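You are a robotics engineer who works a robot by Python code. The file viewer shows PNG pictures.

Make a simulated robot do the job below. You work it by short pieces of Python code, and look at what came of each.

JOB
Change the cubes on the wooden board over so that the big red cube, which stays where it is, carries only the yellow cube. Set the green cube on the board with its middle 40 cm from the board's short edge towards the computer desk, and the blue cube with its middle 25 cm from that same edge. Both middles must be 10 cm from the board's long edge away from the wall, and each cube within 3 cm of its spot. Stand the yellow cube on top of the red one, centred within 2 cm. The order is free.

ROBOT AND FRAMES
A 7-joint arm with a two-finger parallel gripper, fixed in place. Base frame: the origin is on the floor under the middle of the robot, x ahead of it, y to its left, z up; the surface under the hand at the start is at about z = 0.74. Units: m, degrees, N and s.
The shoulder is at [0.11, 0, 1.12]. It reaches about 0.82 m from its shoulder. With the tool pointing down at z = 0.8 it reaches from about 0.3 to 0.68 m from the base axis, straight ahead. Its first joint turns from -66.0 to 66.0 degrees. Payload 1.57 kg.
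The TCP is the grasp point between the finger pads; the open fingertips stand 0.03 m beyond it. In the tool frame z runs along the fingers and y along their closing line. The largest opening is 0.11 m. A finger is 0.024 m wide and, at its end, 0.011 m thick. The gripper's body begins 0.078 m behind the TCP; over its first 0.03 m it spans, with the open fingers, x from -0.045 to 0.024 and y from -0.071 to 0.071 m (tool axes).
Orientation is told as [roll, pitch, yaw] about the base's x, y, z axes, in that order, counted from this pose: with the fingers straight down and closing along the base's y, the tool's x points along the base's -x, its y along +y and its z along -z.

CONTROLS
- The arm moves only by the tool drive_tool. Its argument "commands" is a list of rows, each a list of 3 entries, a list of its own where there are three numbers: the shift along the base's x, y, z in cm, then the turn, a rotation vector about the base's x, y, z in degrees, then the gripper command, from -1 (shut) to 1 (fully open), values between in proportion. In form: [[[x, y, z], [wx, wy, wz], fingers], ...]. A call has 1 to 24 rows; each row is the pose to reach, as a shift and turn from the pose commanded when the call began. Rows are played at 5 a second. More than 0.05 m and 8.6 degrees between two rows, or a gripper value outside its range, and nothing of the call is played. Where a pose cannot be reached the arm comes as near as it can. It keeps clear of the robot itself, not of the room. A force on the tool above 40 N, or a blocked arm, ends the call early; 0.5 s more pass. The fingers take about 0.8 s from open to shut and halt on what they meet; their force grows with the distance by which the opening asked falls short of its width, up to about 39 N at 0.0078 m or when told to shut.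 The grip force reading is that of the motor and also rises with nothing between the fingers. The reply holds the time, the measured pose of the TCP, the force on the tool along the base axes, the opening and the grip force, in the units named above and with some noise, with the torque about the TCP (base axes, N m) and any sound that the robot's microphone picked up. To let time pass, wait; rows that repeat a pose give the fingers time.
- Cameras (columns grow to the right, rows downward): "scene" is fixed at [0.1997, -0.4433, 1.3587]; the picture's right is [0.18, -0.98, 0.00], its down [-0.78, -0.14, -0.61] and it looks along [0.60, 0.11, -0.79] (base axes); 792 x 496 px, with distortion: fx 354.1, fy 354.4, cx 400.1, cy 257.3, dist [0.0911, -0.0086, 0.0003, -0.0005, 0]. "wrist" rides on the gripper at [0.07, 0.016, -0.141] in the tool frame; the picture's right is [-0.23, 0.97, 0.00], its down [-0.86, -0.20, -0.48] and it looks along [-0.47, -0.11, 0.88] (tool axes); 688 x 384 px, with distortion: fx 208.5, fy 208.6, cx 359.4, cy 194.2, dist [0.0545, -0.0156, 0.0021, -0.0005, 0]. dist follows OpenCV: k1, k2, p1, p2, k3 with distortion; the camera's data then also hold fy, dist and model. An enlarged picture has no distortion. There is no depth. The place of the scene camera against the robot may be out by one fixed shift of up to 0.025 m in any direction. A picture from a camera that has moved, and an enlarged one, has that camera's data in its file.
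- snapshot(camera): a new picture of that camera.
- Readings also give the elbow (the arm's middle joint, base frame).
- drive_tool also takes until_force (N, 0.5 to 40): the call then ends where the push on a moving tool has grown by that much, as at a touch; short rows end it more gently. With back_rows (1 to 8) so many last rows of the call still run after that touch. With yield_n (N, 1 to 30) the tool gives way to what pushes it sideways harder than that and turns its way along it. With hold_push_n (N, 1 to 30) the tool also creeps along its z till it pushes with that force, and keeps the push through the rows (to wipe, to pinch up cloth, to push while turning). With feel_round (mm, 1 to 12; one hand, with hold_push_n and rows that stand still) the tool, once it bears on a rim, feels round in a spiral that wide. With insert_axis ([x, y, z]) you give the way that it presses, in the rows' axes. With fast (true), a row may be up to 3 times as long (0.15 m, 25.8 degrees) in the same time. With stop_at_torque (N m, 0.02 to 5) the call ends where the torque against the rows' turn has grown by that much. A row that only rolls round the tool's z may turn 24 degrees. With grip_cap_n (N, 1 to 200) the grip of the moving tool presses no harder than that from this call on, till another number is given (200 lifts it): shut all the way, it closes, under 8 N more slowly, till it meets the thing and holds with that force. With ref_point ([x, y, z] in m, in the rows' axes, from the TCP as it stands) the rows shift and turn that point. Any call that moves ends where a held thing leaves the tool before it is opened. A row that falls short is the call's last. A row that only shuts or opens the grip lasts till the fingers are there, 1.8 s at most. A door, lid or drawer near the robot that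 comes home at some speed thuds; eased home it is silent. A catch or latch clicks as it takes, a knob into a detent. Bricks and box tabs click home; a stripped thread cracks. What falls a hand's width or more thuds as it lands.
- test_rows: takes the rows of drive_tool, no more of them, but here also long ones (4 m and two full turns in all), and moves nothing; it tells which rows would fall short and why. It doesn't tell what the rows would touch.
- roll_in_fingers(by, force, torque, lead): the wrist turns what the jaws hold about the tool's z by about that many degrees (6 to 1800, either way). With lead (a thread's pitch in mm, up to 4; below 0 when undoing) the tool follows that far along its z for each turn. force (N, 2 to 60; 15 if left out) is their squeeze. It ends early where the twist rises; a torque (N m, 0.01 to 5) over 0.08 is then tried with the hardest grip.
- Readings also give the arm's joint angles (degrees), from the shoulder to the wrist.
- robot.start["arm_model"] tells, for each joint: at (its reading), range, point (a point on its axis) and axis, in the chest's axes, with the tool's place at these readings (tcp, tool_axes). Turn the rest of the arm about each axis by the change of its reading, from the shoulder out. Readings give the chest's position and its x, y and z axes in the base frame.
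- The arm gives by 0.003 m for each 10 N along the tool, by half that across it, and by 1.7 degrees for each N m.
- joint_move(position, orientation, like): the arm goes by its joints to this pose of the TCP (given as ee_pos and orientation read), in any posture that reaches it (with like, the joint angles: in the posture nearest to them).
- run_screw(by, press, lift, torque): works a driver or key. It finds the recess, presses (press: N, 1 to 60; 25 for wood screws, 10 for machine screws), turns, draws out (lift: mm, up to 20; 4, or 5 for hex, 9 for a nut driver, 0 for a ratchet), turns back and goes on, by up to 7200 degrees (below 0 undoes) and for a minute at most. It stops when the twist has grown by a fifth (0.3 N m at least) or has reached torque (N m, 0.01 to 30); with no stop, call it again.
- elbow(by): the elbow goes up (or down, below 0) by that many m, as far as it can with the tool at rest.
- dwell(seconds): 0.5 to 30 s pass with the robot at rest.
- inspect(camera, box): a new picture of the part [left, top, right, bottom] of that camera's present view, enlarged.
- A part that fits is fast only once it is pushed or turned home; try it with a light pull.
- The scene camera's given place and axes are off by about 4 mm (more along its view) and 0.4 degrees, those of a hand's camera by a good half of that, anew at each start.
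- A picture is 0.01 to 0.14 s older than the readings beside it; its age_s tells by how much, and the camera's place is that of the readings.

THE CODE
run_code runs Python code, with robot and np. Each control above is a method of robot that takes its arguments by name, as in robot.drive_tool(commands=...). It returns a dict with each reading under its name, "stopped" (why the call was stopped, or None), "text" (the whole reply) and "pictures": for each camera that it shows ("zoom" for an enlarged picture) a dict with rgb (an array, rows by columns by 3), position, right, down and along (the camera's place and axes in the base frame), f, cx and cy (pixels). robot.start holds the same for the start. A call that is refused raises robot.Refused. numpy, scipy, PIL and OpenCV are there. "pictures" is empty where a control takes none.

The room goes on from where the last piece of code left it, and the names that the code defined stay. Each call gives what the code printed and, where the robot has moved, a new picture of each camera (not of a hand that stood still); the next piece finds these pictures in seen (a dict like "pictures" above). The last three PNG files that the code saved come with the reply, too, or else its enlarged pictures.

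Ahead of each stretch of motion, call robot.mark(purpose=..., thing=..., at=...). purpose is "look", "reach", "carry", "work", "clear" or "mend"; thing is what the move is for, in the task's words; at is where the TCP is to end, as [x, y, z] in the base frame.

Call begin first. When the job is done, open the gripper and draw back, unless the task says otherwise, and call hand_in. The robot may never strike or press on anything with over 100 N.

Request:
begin()

```text
The code runs in /workdir/runs/start0.
time_s: 0.0
ee_pos: [0.4383, -0.2056, 1.1123]
orientation: [0.0, 0.0, 0.0]
contact_force: [-0.2, 0.3, -0.9]
moment: [0.01, 0.02, 0.02]
opening: 0.1101
grip_force: 0.1
joint angles: [23.9, 22.1, -1.9, 91.3, 0.8, 66.5, -26.0]
elbow: [0.2473, -0.0627, 1.4219]
chest position: [0.1114, -0.0001, 1.1202]
chest axes: [[1.0, 0.0002, 0.0], [-0.0002, 1.0, 0.0], [0.0, 0.0, 1.0]]
at 0 s; pictures: scene, wrist
```

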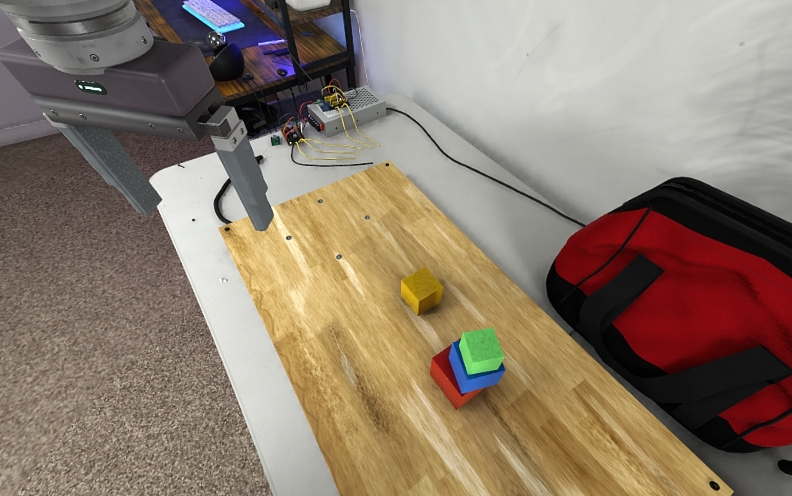

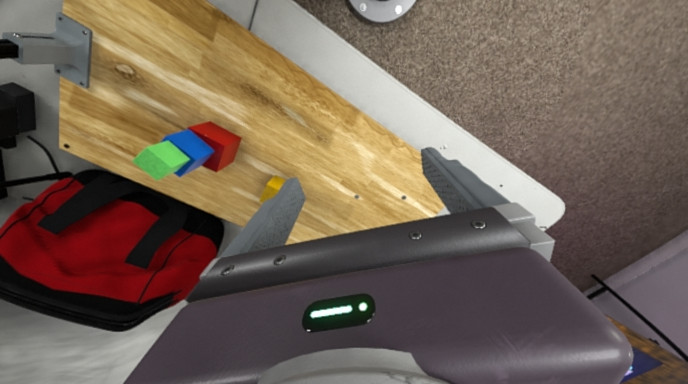

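```python
import cv2
from PIL import Image
S=robot.start
print(S.keys())
for k,v in S['pictures'].items():
    print(k,{a:b for a,b in v.items() if a!='rgb'})
print(S['arm_model'])
for k,v in S['pictures'].items():
    Image.fromarray(v['rgb']).resize((v['rgb'].shape[1]*2,v['rgb'].shape[0]*2),Image.LANCZOS).save(f'{k}0.png')
z1=robot.inspect(camera='scene',box=[385,255,535,415])
print(z1['text'])
print({a:(b if a!='rgb' else b.shape) for a,b in z1['pictures']['zoom'].items()})
Image.fromarray(z1['pictures']['zoom']['rgb']).save('z1.png')
```

```text
dict_keys(['stopped', 'text', 'time_s', 'ee_pos', 'orientation', 'contact_force', 'moment', 'opening', 'grip_force', 'joint angles', 'elbow', 'chest position', 'chest axes', 'pictures', 'arm_model'])
scene {'position': array([ 0.1997, -0.4433,  1.3587]), 'right': array([ 0.1832, -0.9831,  0.    ]), 'down': array([-0.7753, -0.1445, -0.6149]), 'along': array([ 0.6045,  0.1127, -0.7886]), 'f': 354.1, 'cx': 400.1, 'cy': 257.3, 'fy': 354.4, 'dist': array([ 0.0911, -0.0086,  0.0003, -0.0005,  0.    ]), 'model': 'radial', 'age_s': 0.1}
wrist {'position': array([ 0.3684, -0.19  ,  1.2532]), 'right': array([ 2.273e-01,  9.738e-01, -3.000e-04]), 'down': array([ 0.8549, -0.1993,  0.479 ]), 'along': array([ 0.4664, -0.1092, -0.8778]), 'f': 208.5, 'cx': 359.4, 'cy': 194.2, 'fy': 208.6, 'dist': array([ 0.0545, -0.0156,  0.0021, -0.0005,  0.    ]), 'model': 'radial', 'age_s': 0.073}
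{'at': [23.92, 22.14, -1.88, 91.34, 0.77, 66.52, -25.98], 'range': [[-64.0, 64.0], [-84.0, 118.0], [-147.0, 147.0], [2.0, 147.0], [-164.0, 164.0], [-115.0, 115.0], [-172.0, 172.0]], 'point': [[0.0, 0.0, -0.114], [0.0, 0.0, 0.0], [0.0348, -0.0154, 0.0935], [0.1383, -0.0623, 0.3014], [0.2124, -0.098, 0.2951], [0.3287, -0.2062, 0.2291], [0.3287, -0.2062, 0.1651]], 'axis': [[0.0, 0.0, -1.0], [0.4054, 0.9141, 0.0], [0.3445, -0.1528, 0.9263], [0.433, 0.9013, -0.0124], [0.8247, -0.4016, -0.3982], [0.4379, 0.899, 0.0], [0.0002, -0.0001, -1.0]], 'slides': [False, False, False, False, False, False, False], 'tcp': [0.3288, -0.2062, -0.0079], 'tool_axes': [[-1.0, -0.0002, -0.0002], [-0.0002, 1.0, -0.0001], [0.0002, -0.0001, -1.0]]}
3.17 times; it has an f, cx and cy of its own
{'position': array([ 0.1997, -0.4433,  1.3587]), 'right': array([ 0.1832, -0.9831,  0.    ]), 'down': array([-0.7753, -0.1445, -0.6149]), 'along': array([ 0.6045,  0.1127, -0.7886]), 'f': 1122.7, 'cx': 208.5, 'cy': 7.2, 'age_s': 0.1, 'rgb': (498, 792, 3)}
at 0 s; pictures: scene0.png, wrist0.png, z1.png
```

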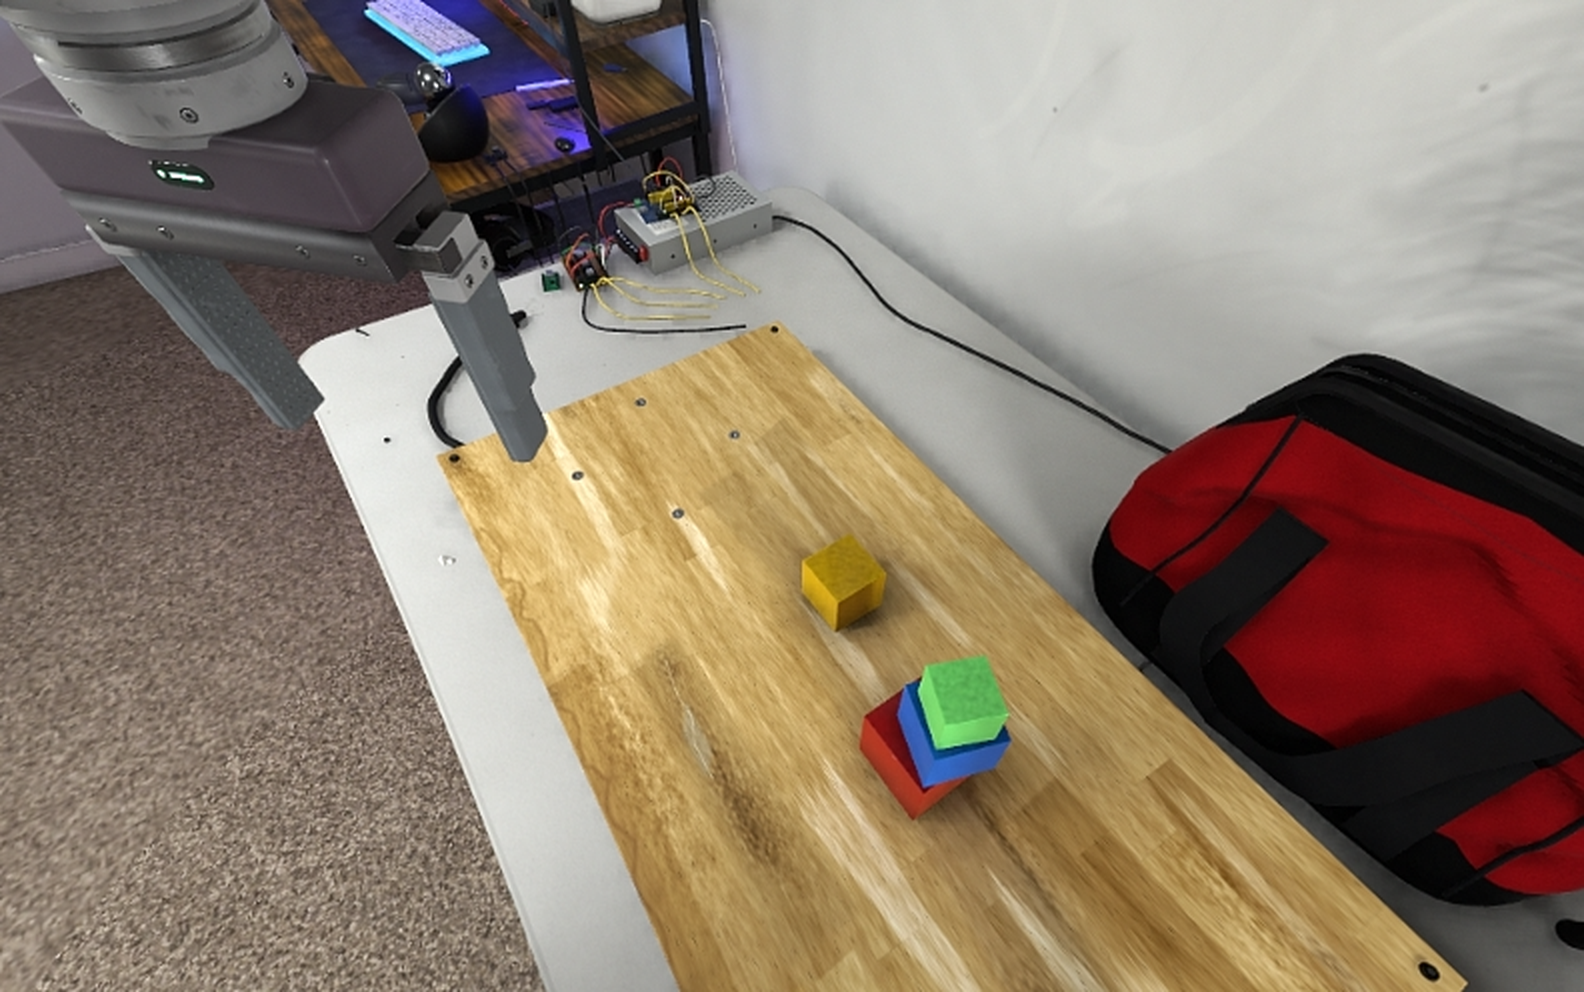

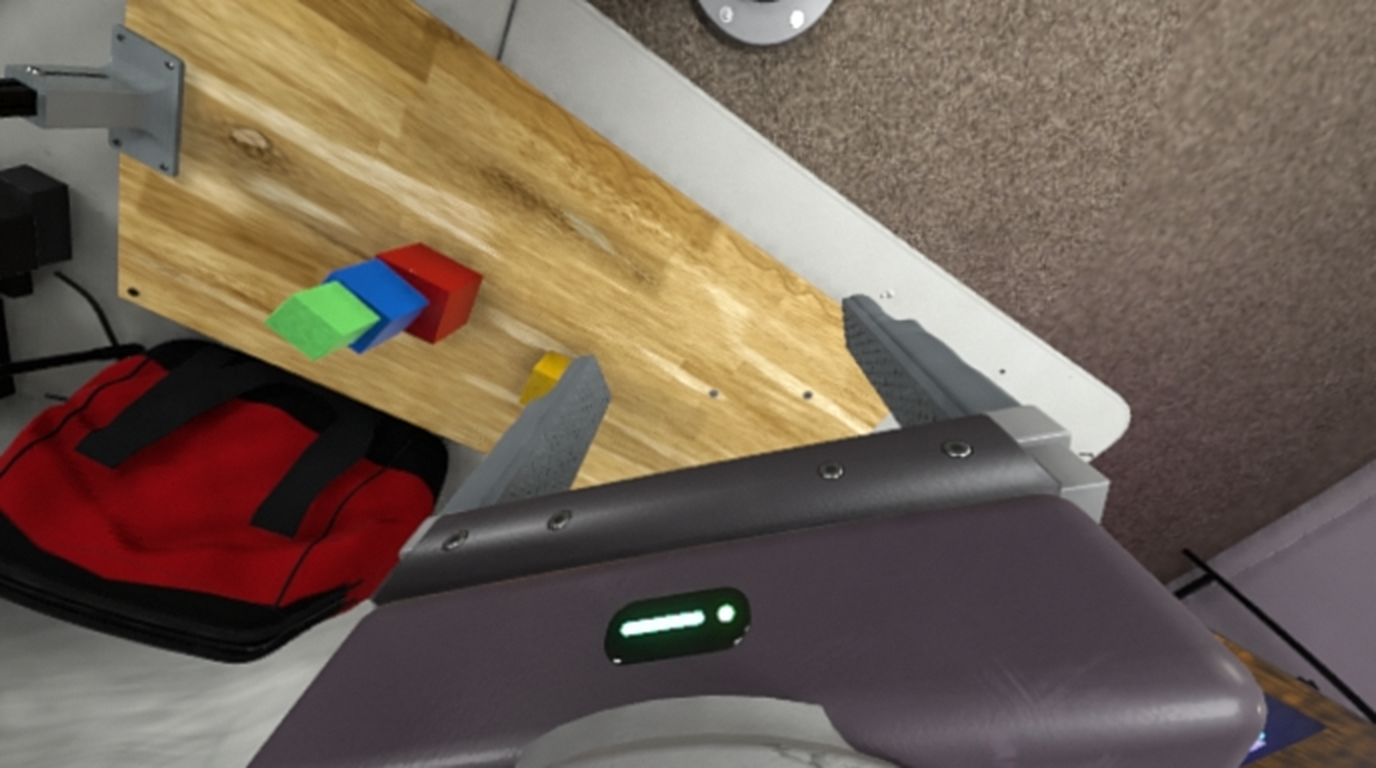

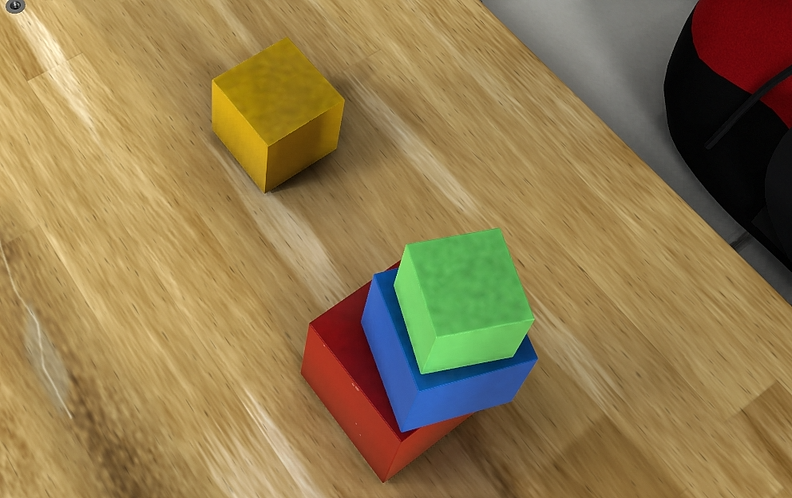

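```python
def zoom(cam,box,name=None,sc=1):
    z=robot.inspect(camera=cam,box=box)['pictures']['zoom']
    if name:
        im=Image.fromarray(z['rgb'])
        if sc!=1: im=im.resize((im.width*sc,im.height*sc),Image.LANCZOS)
        im.save(name)
    print(name,z['rgb'].shape,z['f'],z['cx'],z['cy'])
    return z
zs=zoom('scene',[410,320,530,412],'zs.png',2)
zw=zoom('wrist',[122,112,252,188],'zw.png',2)
zy=zoom('scene',[365,255,485,330],'zy.png',2)
```

```text
zs.png (498, 792, 3) 1954.9 15.5 -340.9
zw.png (382, 688, 3) 1067.0 1195.5 413.9
zy.png (498, 792, 3) 2346.3 232.2 16.9
at 0 s; pictures: zs.png, zw.png, zy.png
```

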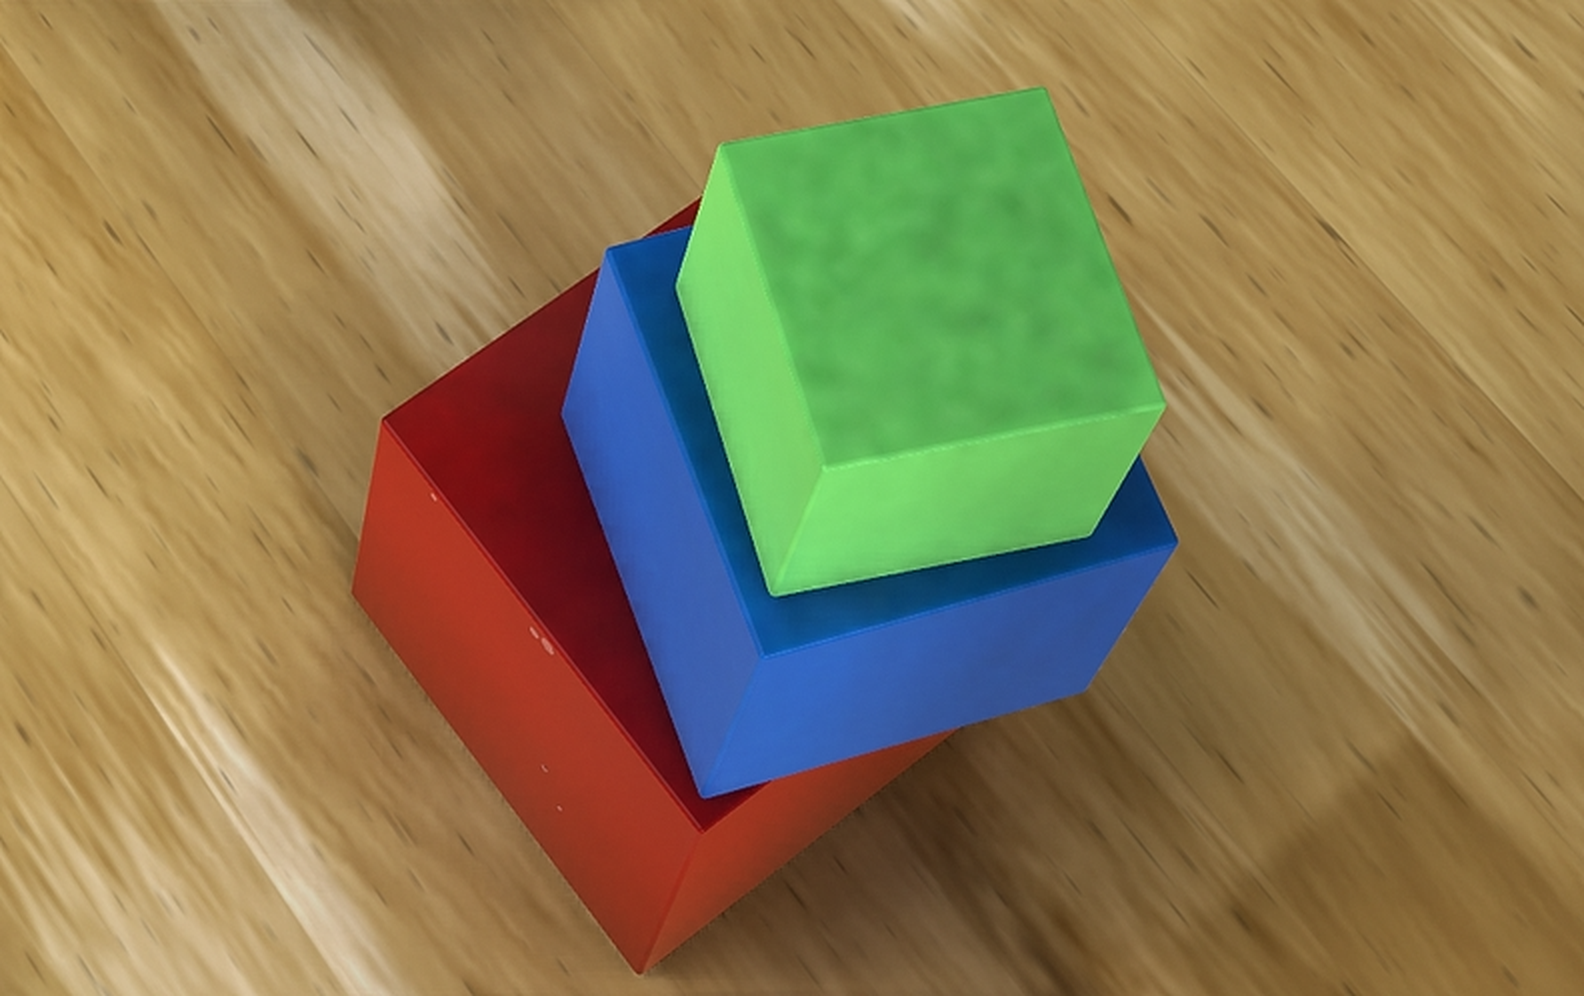

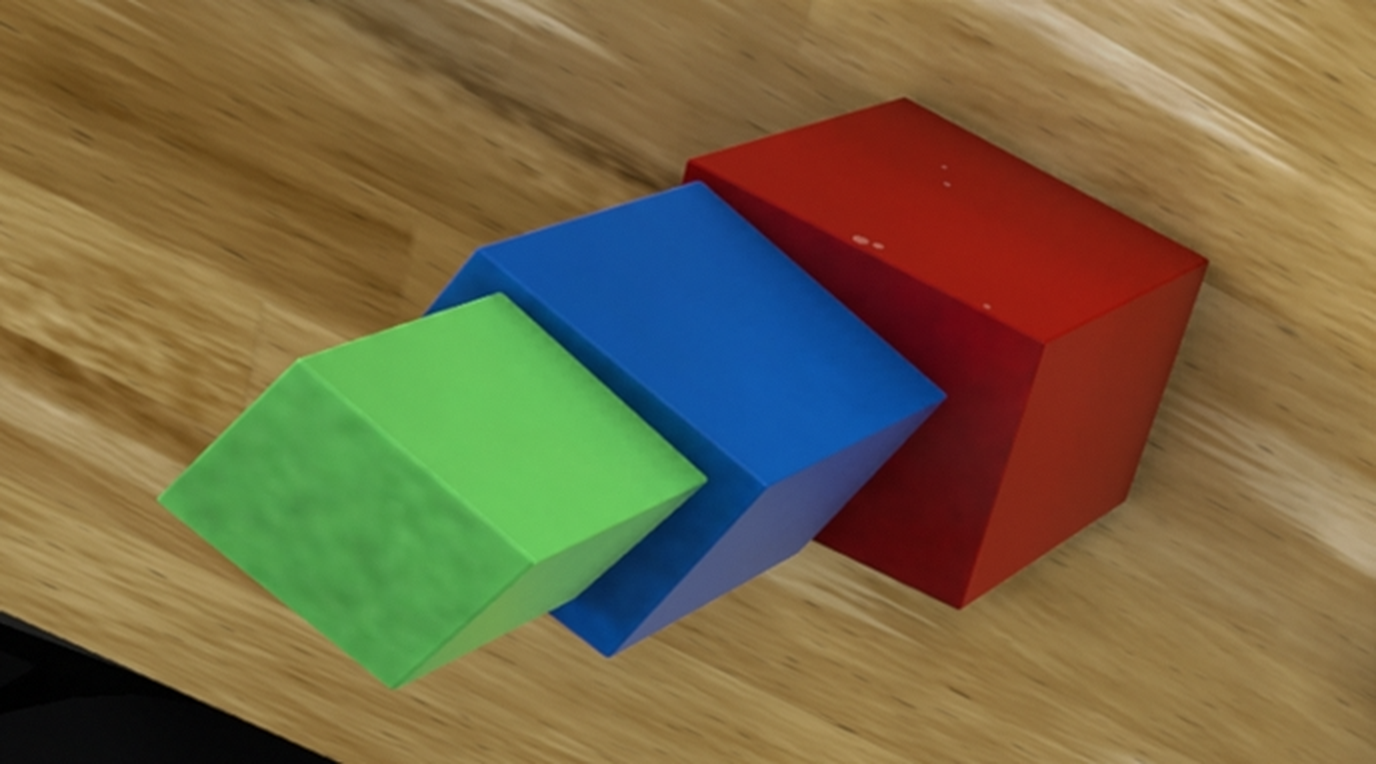

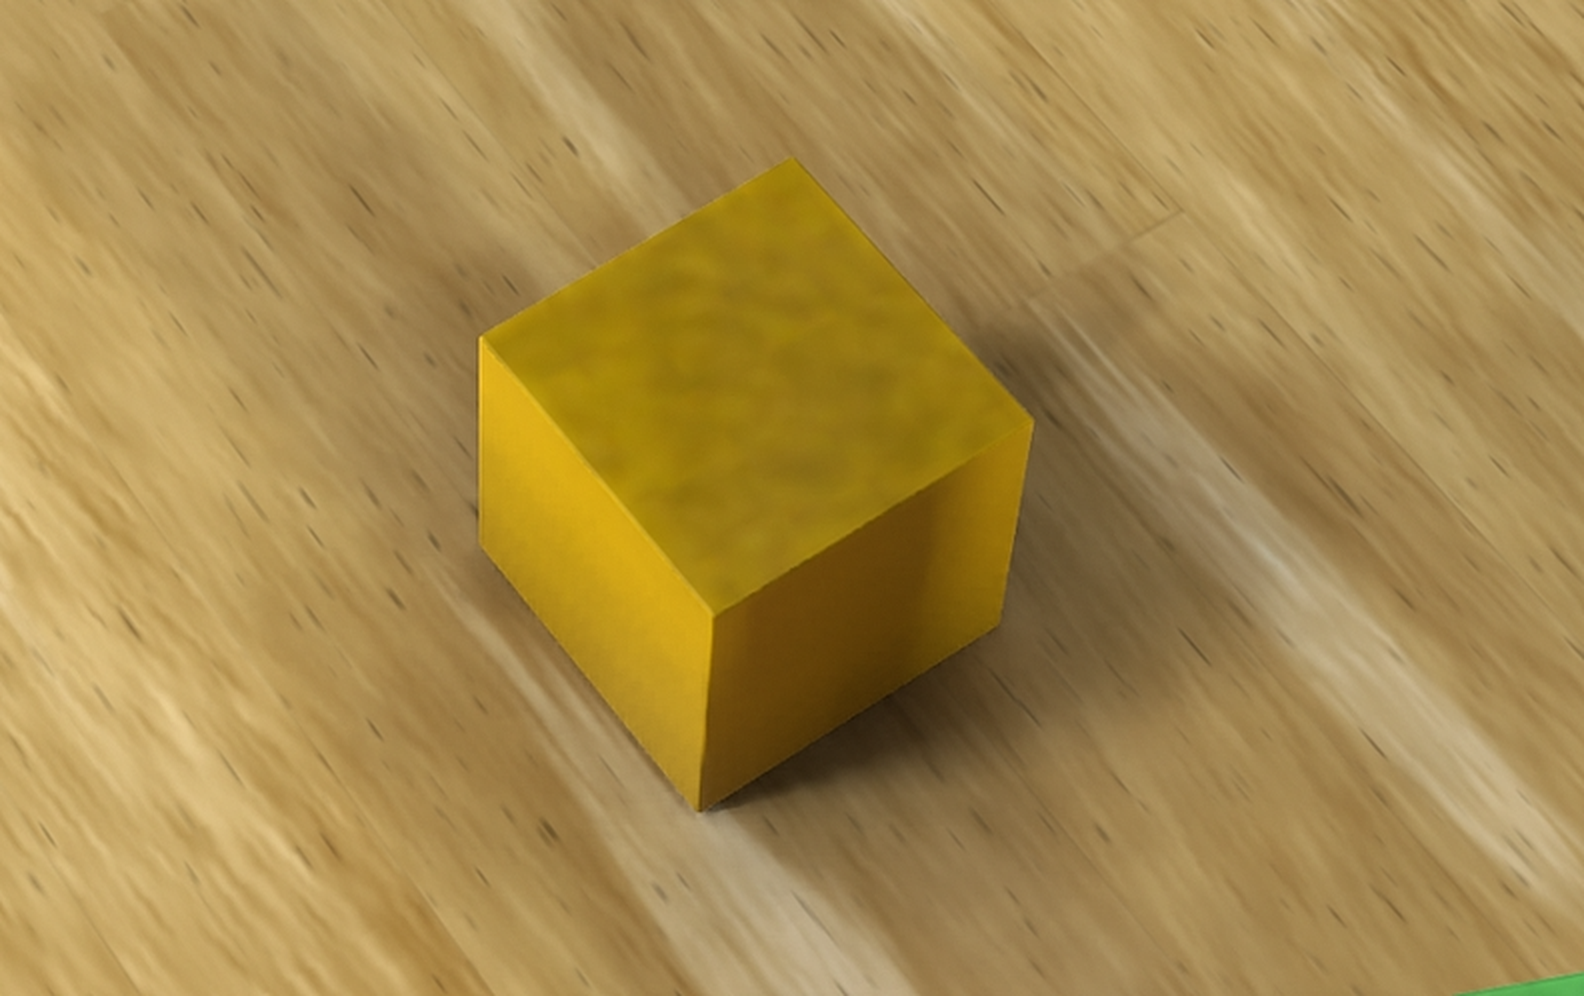

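```python
zb=zoom('scene',[205,145,405,290],'zb.png',2)
zwb=zoom('wrist',[335,130,515,230],'zwb.png',2)
zf=zoom('scene',[20,85,300,250],'zf.png',2)
```

```text
zb.png (498, 792, 3) 1226.6 716.5 385.1
zwb.png (382, 688, 3) 799.7 99.0 245.2
zf.png (498, 792, 3) 1096.2 1090.1 519.2
at 0 s; pictures: zb.png, zwb.png, zf.png
```

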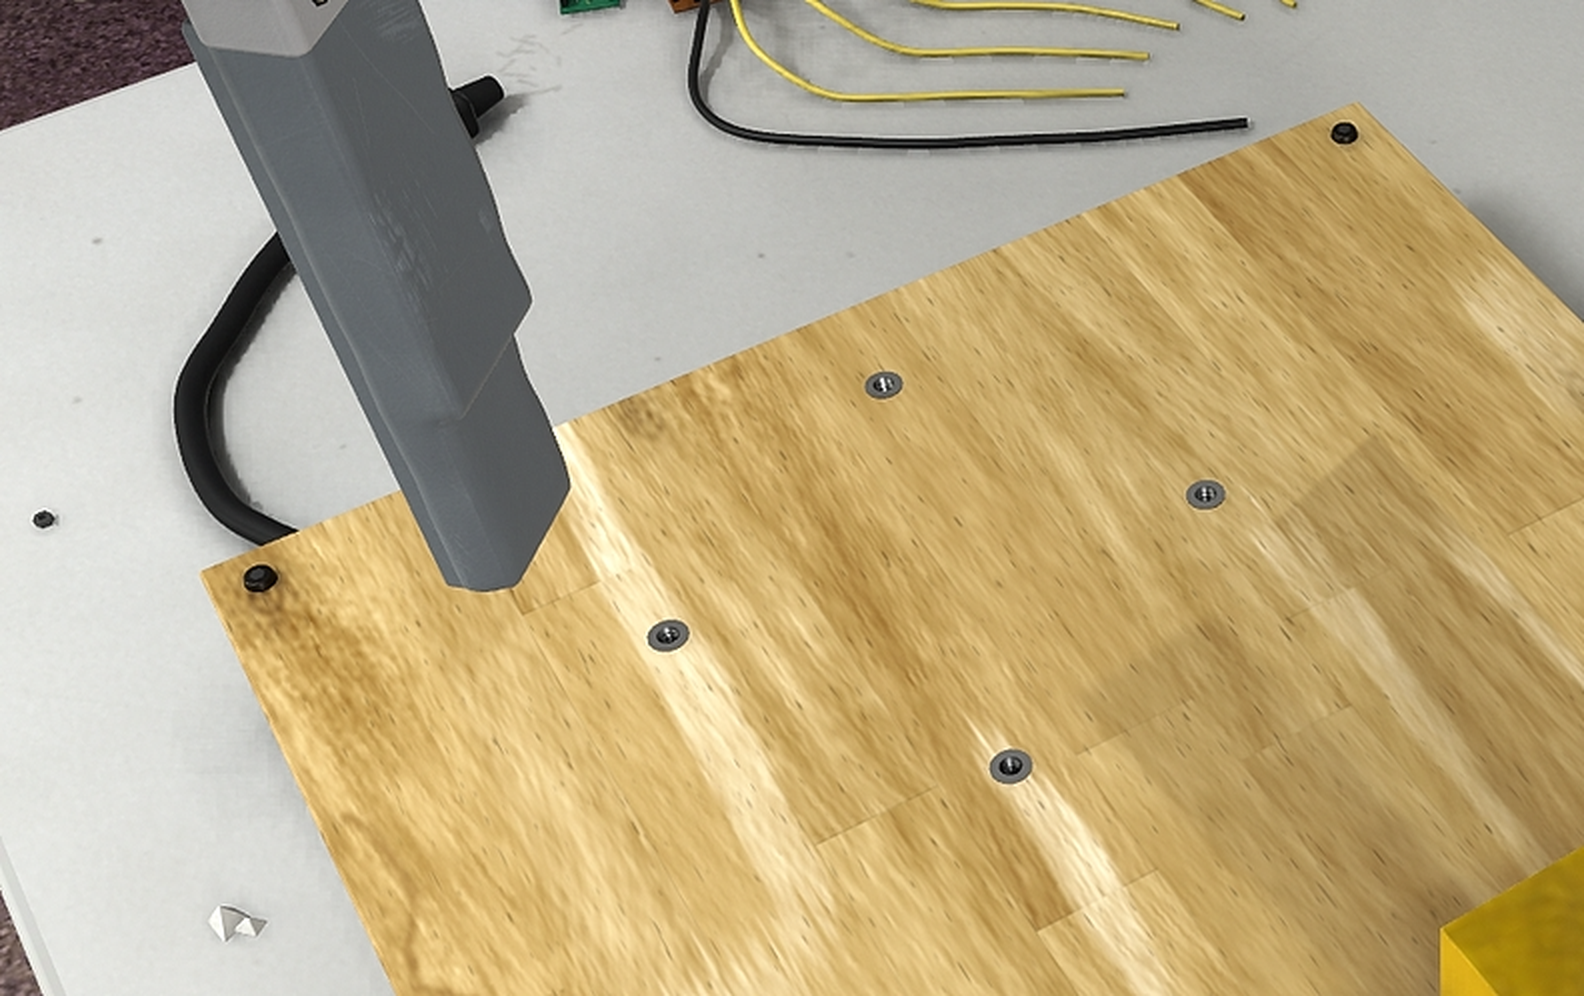

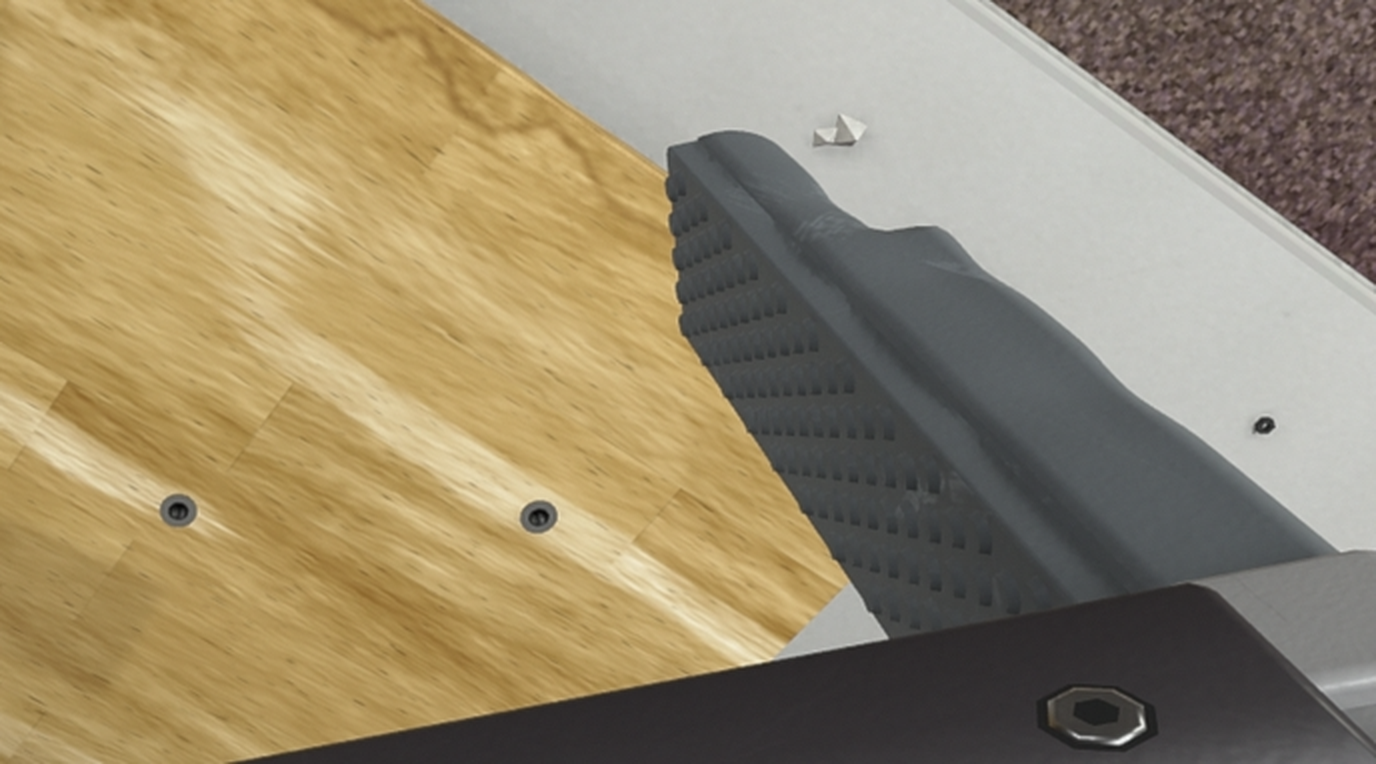

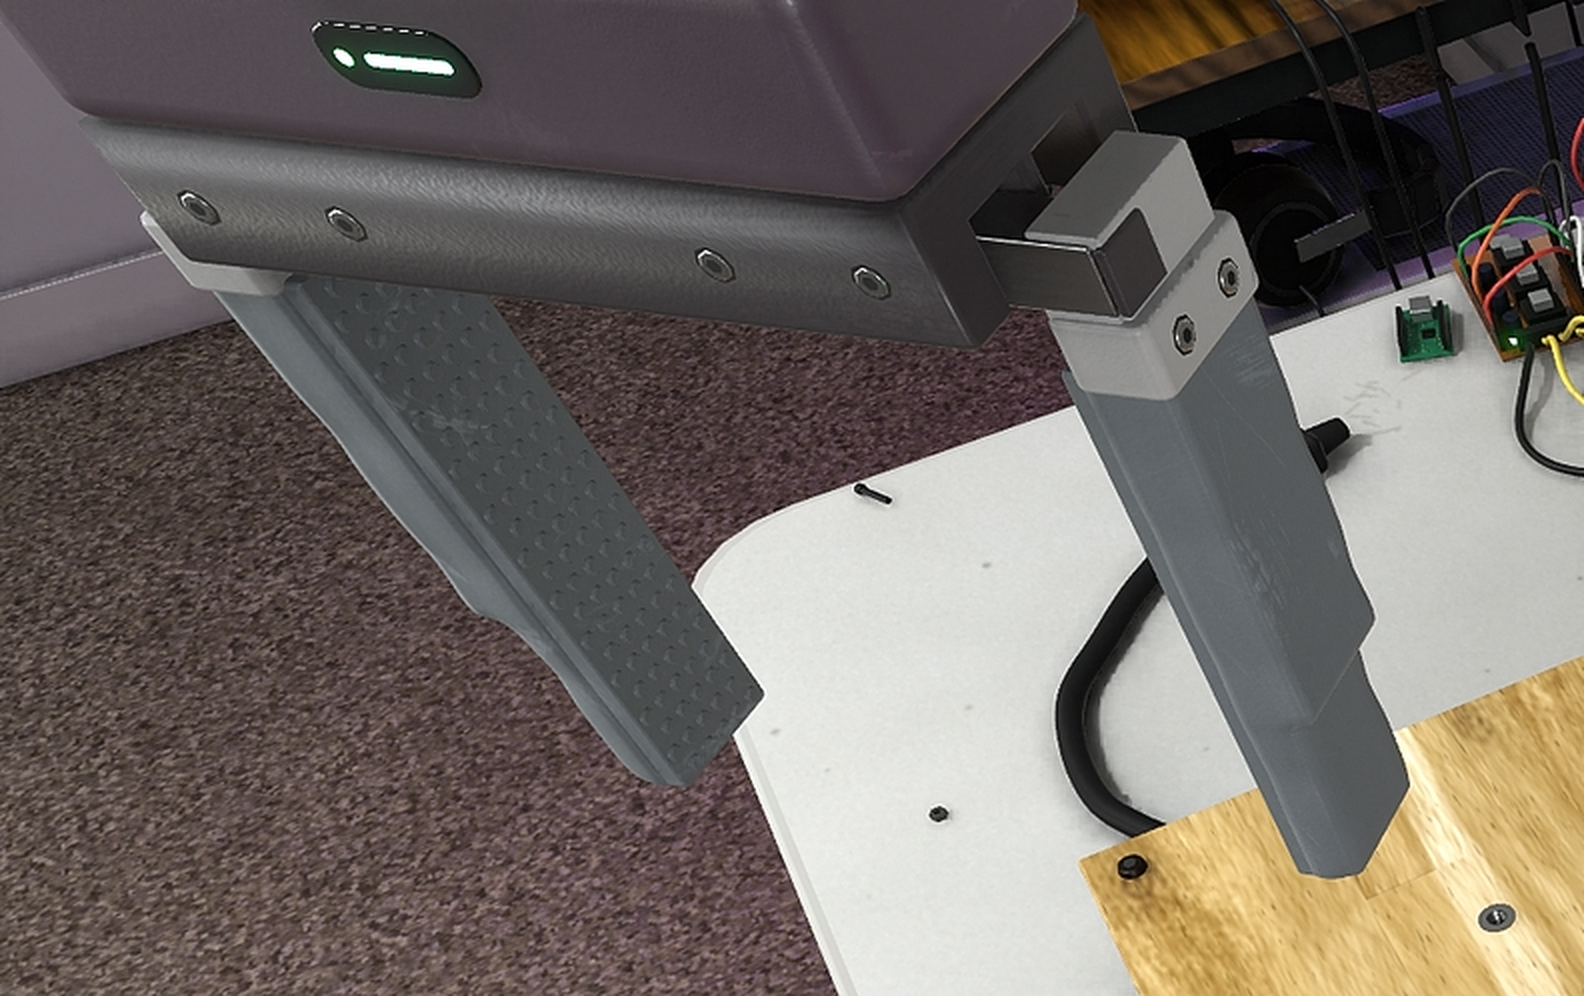

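```python
zc=zoom('scene',[660,420,780,495],'zc.png',2)
zwc=zoom('wrist',[20,110,130,175],'zwc.png',2)
zwf=zoom('wrist',[200,130,560,340],'zwf.png',2)
```

```text
zc.png (498, 792, 3) 2425.0 -1626.4 -1018.7
zwc.png (382, 688, 3) 1253.8 1989.4 495.4
zwf.png (382, 688, 3) 387.0 307.9 118.6
at 0 s; pictures: zc.png, zwc.png, zwf.png
```

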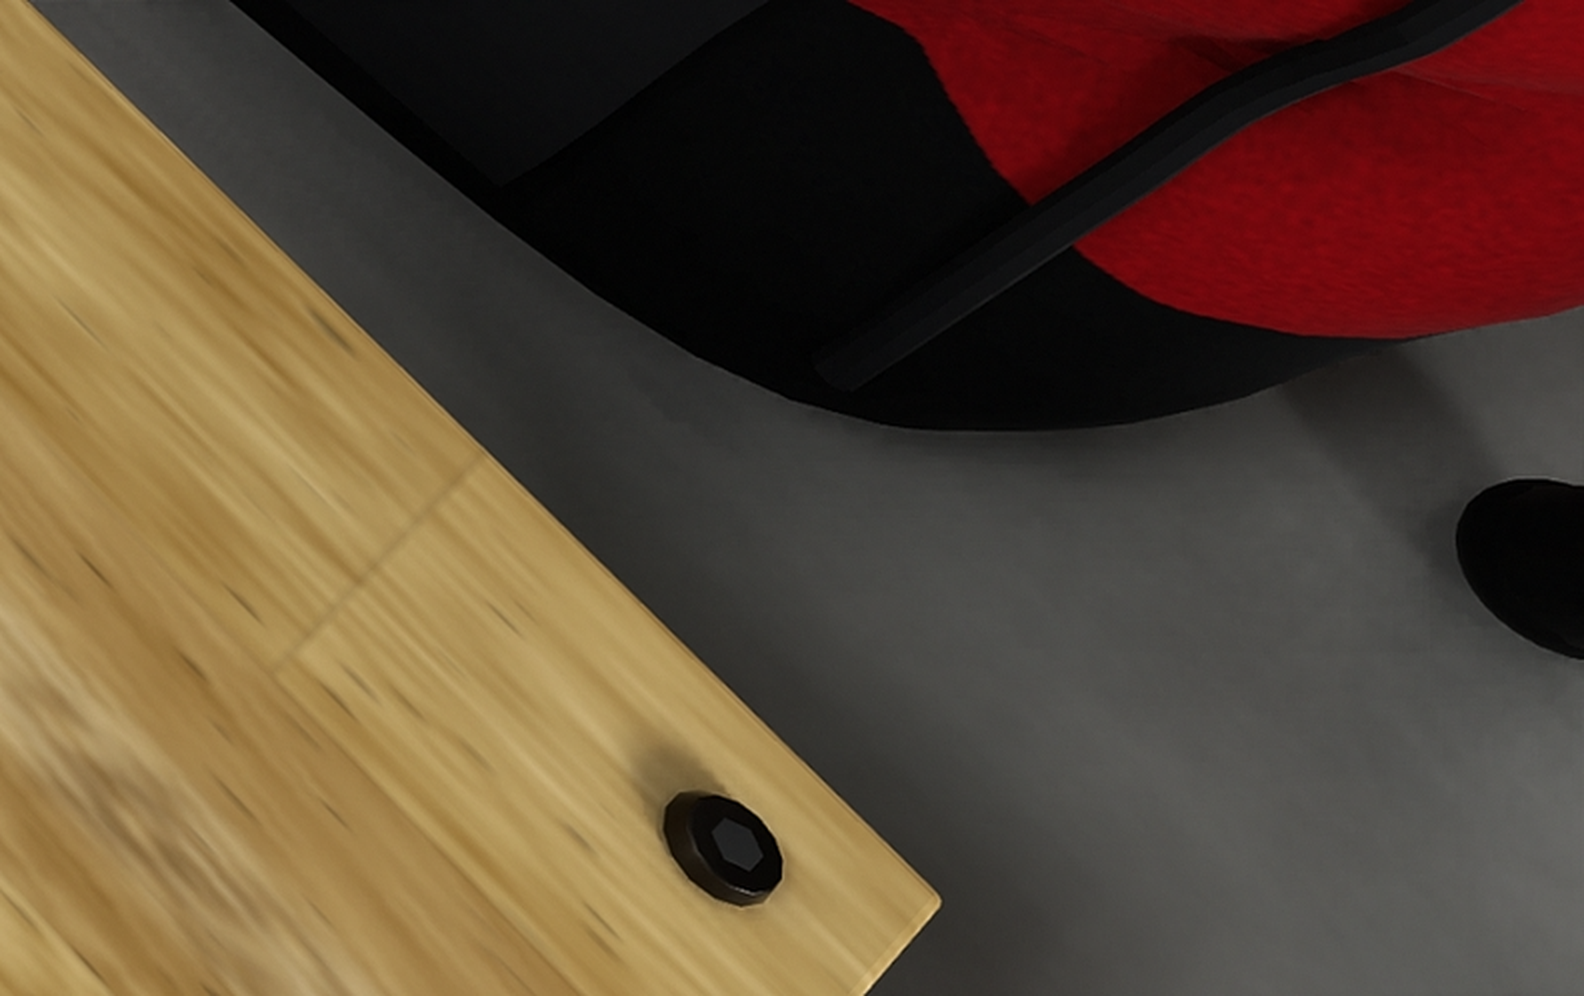

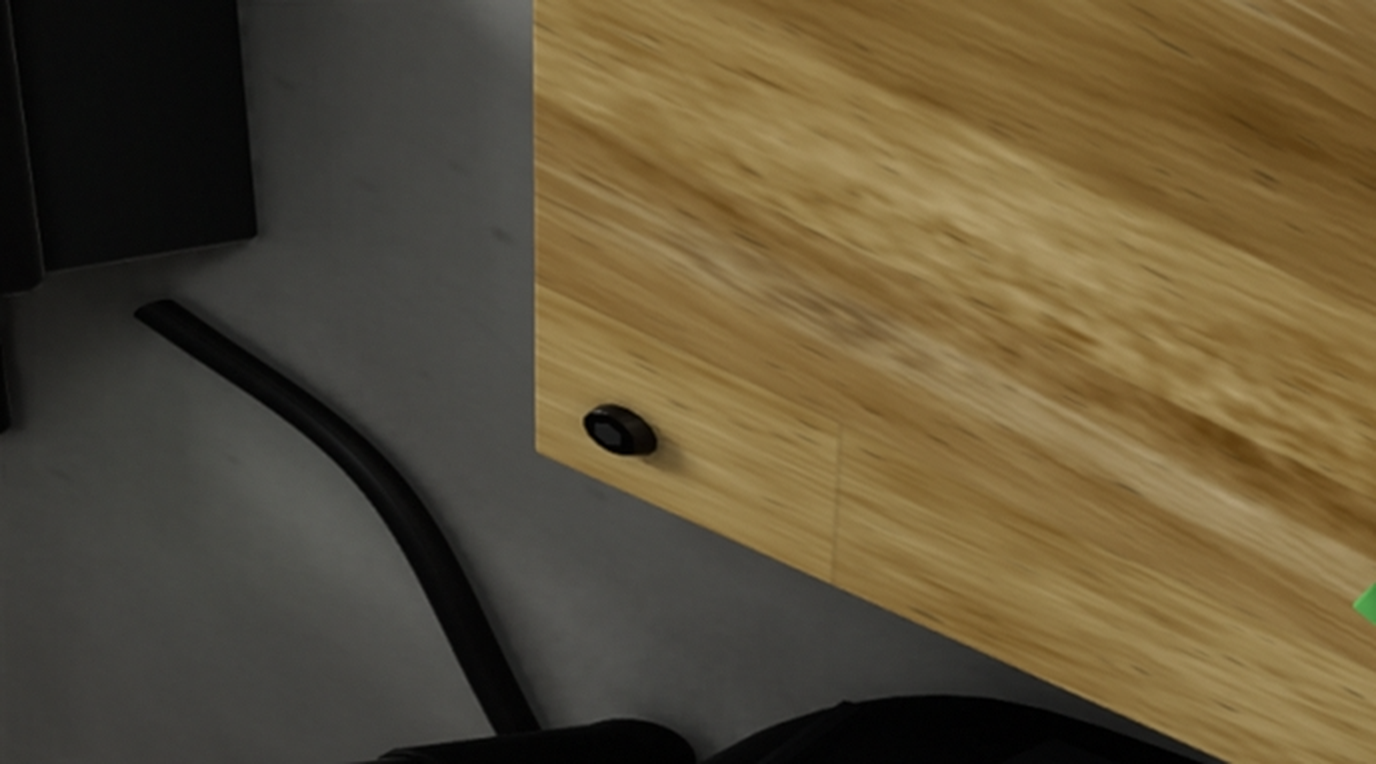

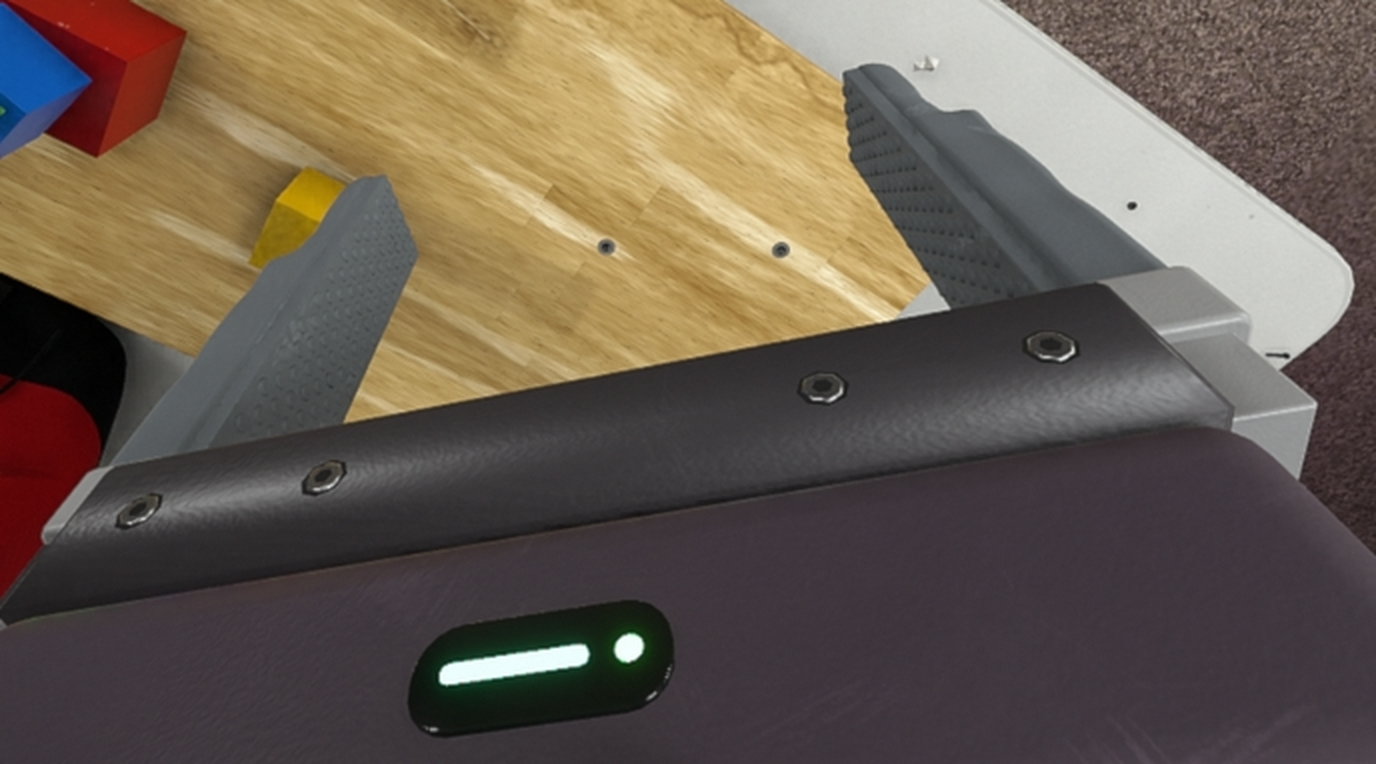

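```python
from scipy.optimize import least_squares
from scipy.spatial.transform import Rotation as Rot
def camR(z): return np.array([z['right'],z['down'],z['along']],float)
def proj(z,P,dp=np.zeros(3),dr=np.zeros(3),sc=2):
    R=camR(z); q=Rot.from_rotvec(dr).as_matrix()@(R@(np.asarray(P)-z['position'])-dp)
    return np.array([z['f']*q[0]/q[2]+z['cx'],z['f']*q[1]/q[2]+z['cy']])*sc+(sc-1)/2
def ray(z,uv,dp=np.zeros(3),dr=np.zeros(3),sc=2):
    u,v=(np.array(uv,float)-(sc-1)/2)/sc
    R=camR(z); d=R.T@(Rot.from_rotvec(dr).as_matrix().T@np.array([(u-z['cx'])/z['f'],(v-z['cy'])/z['f'],1]))
    return z['position']+R.T@dp,d/np.linalg.norm(d)
def tri(*rs):
    A=sum(np.eye(3)-np.outer(d,d) for o,d in rs); b=sum((np.eye(3)-np.outer(d,d))@o for o,d in rs)
    return np.linalg.solve(A,b)
def onz(r,z): o,d=r; return o+d*(z-o[2])/d[2]
pairs={'rA':(zs,(384,419),zw,(1044,345)),'rD':(zs,(703,831),zw,(689,161)),'rA_':(zs,(353,594),zw,(1208,261)),'rD_':(zs,(640,975),zw,(905,97)),
'bA':(zs,(608,249),zw,(765,487)),'bA_':(zs,(562,412),zw,(946,396)),'bD':(zs,(763,657),zw,(479,250)),'bD_':(zs,(703,798),zw,(699,181)),
'gA':(zs,(720,145),zw,(533,563)),'gA_':(zs,(677,288),zw,(707,480)),'gD':(zs,(825,467),zw,(299,360)),'gD_':(zs,(773,597),zw,(499,293)),'gC':(zs,(1166,406),zw,(158,498)),'gB':(zs,(1046,88),zw,(394,689)),
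's1':(zb,(668,635),zwb,(538,516)),'s2':(zb,(1010,766),zwb,(178,510)),'nut':(zb,(43,519),zwb,(1264,425)),'corner':(zc,(942,902),zwc,(537,451)),'sh':(zc,(737,843),zwc,(607,433)),
'h1':(zf,(198,207),zwf,(1050,346)),'h2':(zf,(345,223),zwf,(822,387)),'h3':(zf,(714,264),zwf,(324,477)),'h4':(zf,(870,282),zwf,(139,510)),'led':(zf,(344,57),zwf,(628,647)),
'f1':(zf,(688,785),zwf,(843,72)),'f2':(zf,(764,695),zwf,(850,157))}
names=list(pairs)
P0=np.array([tri(ray(a,u),ray(b,v)) for a,u,b,v in pairs.values()])
def res(x):
    P=x[12:].reshape(-1,3); r=[]
    for (a,u,b,v),p,n in zip(pairs.values(),P,names):
        w=0.3 if n[0]=='f' else 1
        r+=list(w*(proj(a,p,x[0:3],x[3:6])-u)/2)+list(w*(proj(b,p,x[6:9],x[9:12])-v)/2)
    r+=list(x[0:3]/0.013)+list(x[3:6]/np.radians(0.4))+list(x[6:9]/0.0025)+list(x[9:12]/np.radians(0.25))
    return np.array(r)
sol=least_squares(res,np.r_[np.zeros(12),P0.ravel()])
x=sol.x
np.set_printoptions(precision=4,suppress=True,linewidth=150)
print(sol.cost,camR(zs).T@x[:3],np.degrees(x[3:6]),camR(zw).T@x[6:9],np.degrees(x[9:12]))
for n,p,p0 in zip(names,x[12:].reshape(-1,3),P0): print(n,p,p0)
```

```text
4.095686285091396 [ 0.0151 -0.0116 -0.008 ] [ 0.147   0.0529 -0.0747] [-0.0006  0.0004  0.0003] [ 0.0726  0.0378 -0.0101]
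rA [ 0.4201 -0.4631  0.8569] [ 0.4136 -0.4543  0.8636]
rD [ 0.375  -0.5084  0.8565] [ 0.3693 -0.5005  0.8605]
rA_ [ 0.4198 -0.4631  0.793 ] [ 0.4132 -0.4546  0.8007]
rD_ [ 0.375  -0.5084  0.7926] [ 0.3691 -0.5005  0.7975]
bA [ 0.4246 -0.4861  0.9088] [ 0.4186 -0.4772  0.914 ]
bA_ [ 0.4248 -0.4858  0.8579] [ 0.4185 -0.4771  0.8638]
bD [ 0.3787 -0.5079  0.9084] [ 0.3732 -0.5     0.9117]
bD_ [ 0.3786 -0.5079  0.8576] [ 0.3729 -0.5     0.8616]
gA [ 0.4209 -0.4945  0.9475] [ 0.4154 -0.4857  0.9516]
gA_ [ 0.4211 -0.4947  0.909 ] [ 0.4153 -0.486   0.9137]
gD [ 0.3856 -0.5083  0.9472] [ 0.3804 -0.5002  0.95  ]
gD_ [ 0.3854 -0.5085  0.9092] [ 0.38   -0.5004  0.9126]
gC [ 0.3992 -0.5439  0.9469] [ 0.3943 -0.5365  0.9487]
gB [ 0.4349 -0.5303  0.9469] [ 0.4297 -0.522   0.9499]
s1 [ 0.647  -0.1403  0.7951] [ 0.6213 -0.1425  0.8272]
s2 [ 0.6178 -0.2554  0.7949] [ 0.5993 -0.25    0.8186]
nut [0.7062 0.1273 0.7334] [0.664  0.0956 0.7871]
corner [ 0.3539 -0.8508  0.792 ] [ 0.3497 -0.8543  0.7852]
sh [ 0.3545 -0.8295  0.7963] [ 0.3501 -0.832   0.7899]
h1 [ 0.4187 -0.1605  1.1958] [ 0.3922 -0.1729  1.2188]
h2 [ 0.4188 -0.1815  1.1958] [ 0.3973 -0.184   1.2142]
h3 [ 0.4191 -0.2324  1.1957] [ 0.4055 -0.2223  1.2068]
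h4 [ 0.4192 -0.2534  1.1956] [ 0.4077 -0.2408  1.2048]
led [ 0.4175 -0.2004  1.2199] [ 0.3971 -0.1963  1.2327]
f1 [ 0.4311 -0.1504  1.077 ] [ 0.417  -0.1518  1.0955]
f2 [ 0.4534 -0.1508  1.0773] [ 0.436  -0.1536  1.0984]
at 0 s; pictures: none, as the robot has not moved
```

```python
xs=x[:12].copy(); PP=dict(zip(names,x[12:].reshape(-1,3)))
def sray(z,uv): return ray(z,uv,xs[0:3],xs[3:6])
def wray(z,uv): return ray(z,uv,xs[6:9],xs[9:12])
zB=0.793
c1=onz(sray(zb,(201,572)),zB); c2=onz(sray(zb,(1357,101)),zB); c3=onz(sray(zc,(942,902)),zB); e1=onz(sray(zb,(395,992)),zB)
print(c1,c2,c3,e1,np.linalg.norm(c2-c1),np.linalg.norm(c3-c2))
ang=lambda v: np.degrees(np.arctan2(v[1],v[0]))
print(ang(c2-c1),ang(c3-c2),ang(e1-c1))
ul=(c3-c2)/np.linalg.norm(c3-c2); us=(c2-c1)/np.linalg.norm(c2-c1)
print('green spot',c1+0.4*ul+0.1*us,'blue spot',c1+.25*ul+.1*us)
print('green',(PP['gA']+PP['gC'])/2,ang(PP['gA']-PP['gD']),ang(PP['gB']-PP['gC']),'blue',ang(PP['bA']-PP['bD']),'red',ang(PP['rA']-PP['rD']))
yb=[onz(sray(zy,p),zB) for p in [(481,545),(701,812),(1001,624)]]
print(yb,np.linalg.norm(yb[0]-yb[1]),np.linalg.norm(yb[2]-yb[1]),ang(yb[0]-yb[1]),ang(yb[2]-yb[1]),(yb[0]+yb[2])/2)
zwm=zoom('wrist',[0,0,200,150],'zwm.png',2)
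```

```text
[0.6471 0.0116 0.793 ] [ 0.939 -0.291  0.793] [ 0.3536 -0.8501  0.793 ] [ 0.5151 -0.1139  0.793 ] 0.42043862218707384 0.8095137659965217
-46.031224487777216 -136.31509937304736 -136.44306999332397
green spot [ 0.4273 -0.3366  0.793 ] blue spot [ 0.5358 -0.233   0.793 ]
green [ 0.4101 -0.5192  0.9472] 21.349325611130602 20.873507076107327 blue 25.506860535175626 red 45.16063360127497
[array([ 0.5522, -0.3936,  0.793 ]), array([ 0.5167, -0.4299,  0.793 ]), array([ 0.5527, -0.4659,  0.793 ])] 0.050808016961575414 0.05095190897467605 45.65598640069509 -44.97747925974788 [ 0.5524 -0.4298  0.793 ]
zwm.png (382, 688, 3) 478.6 959.4 480.4
at 0 s; pictures: zwm.png
```

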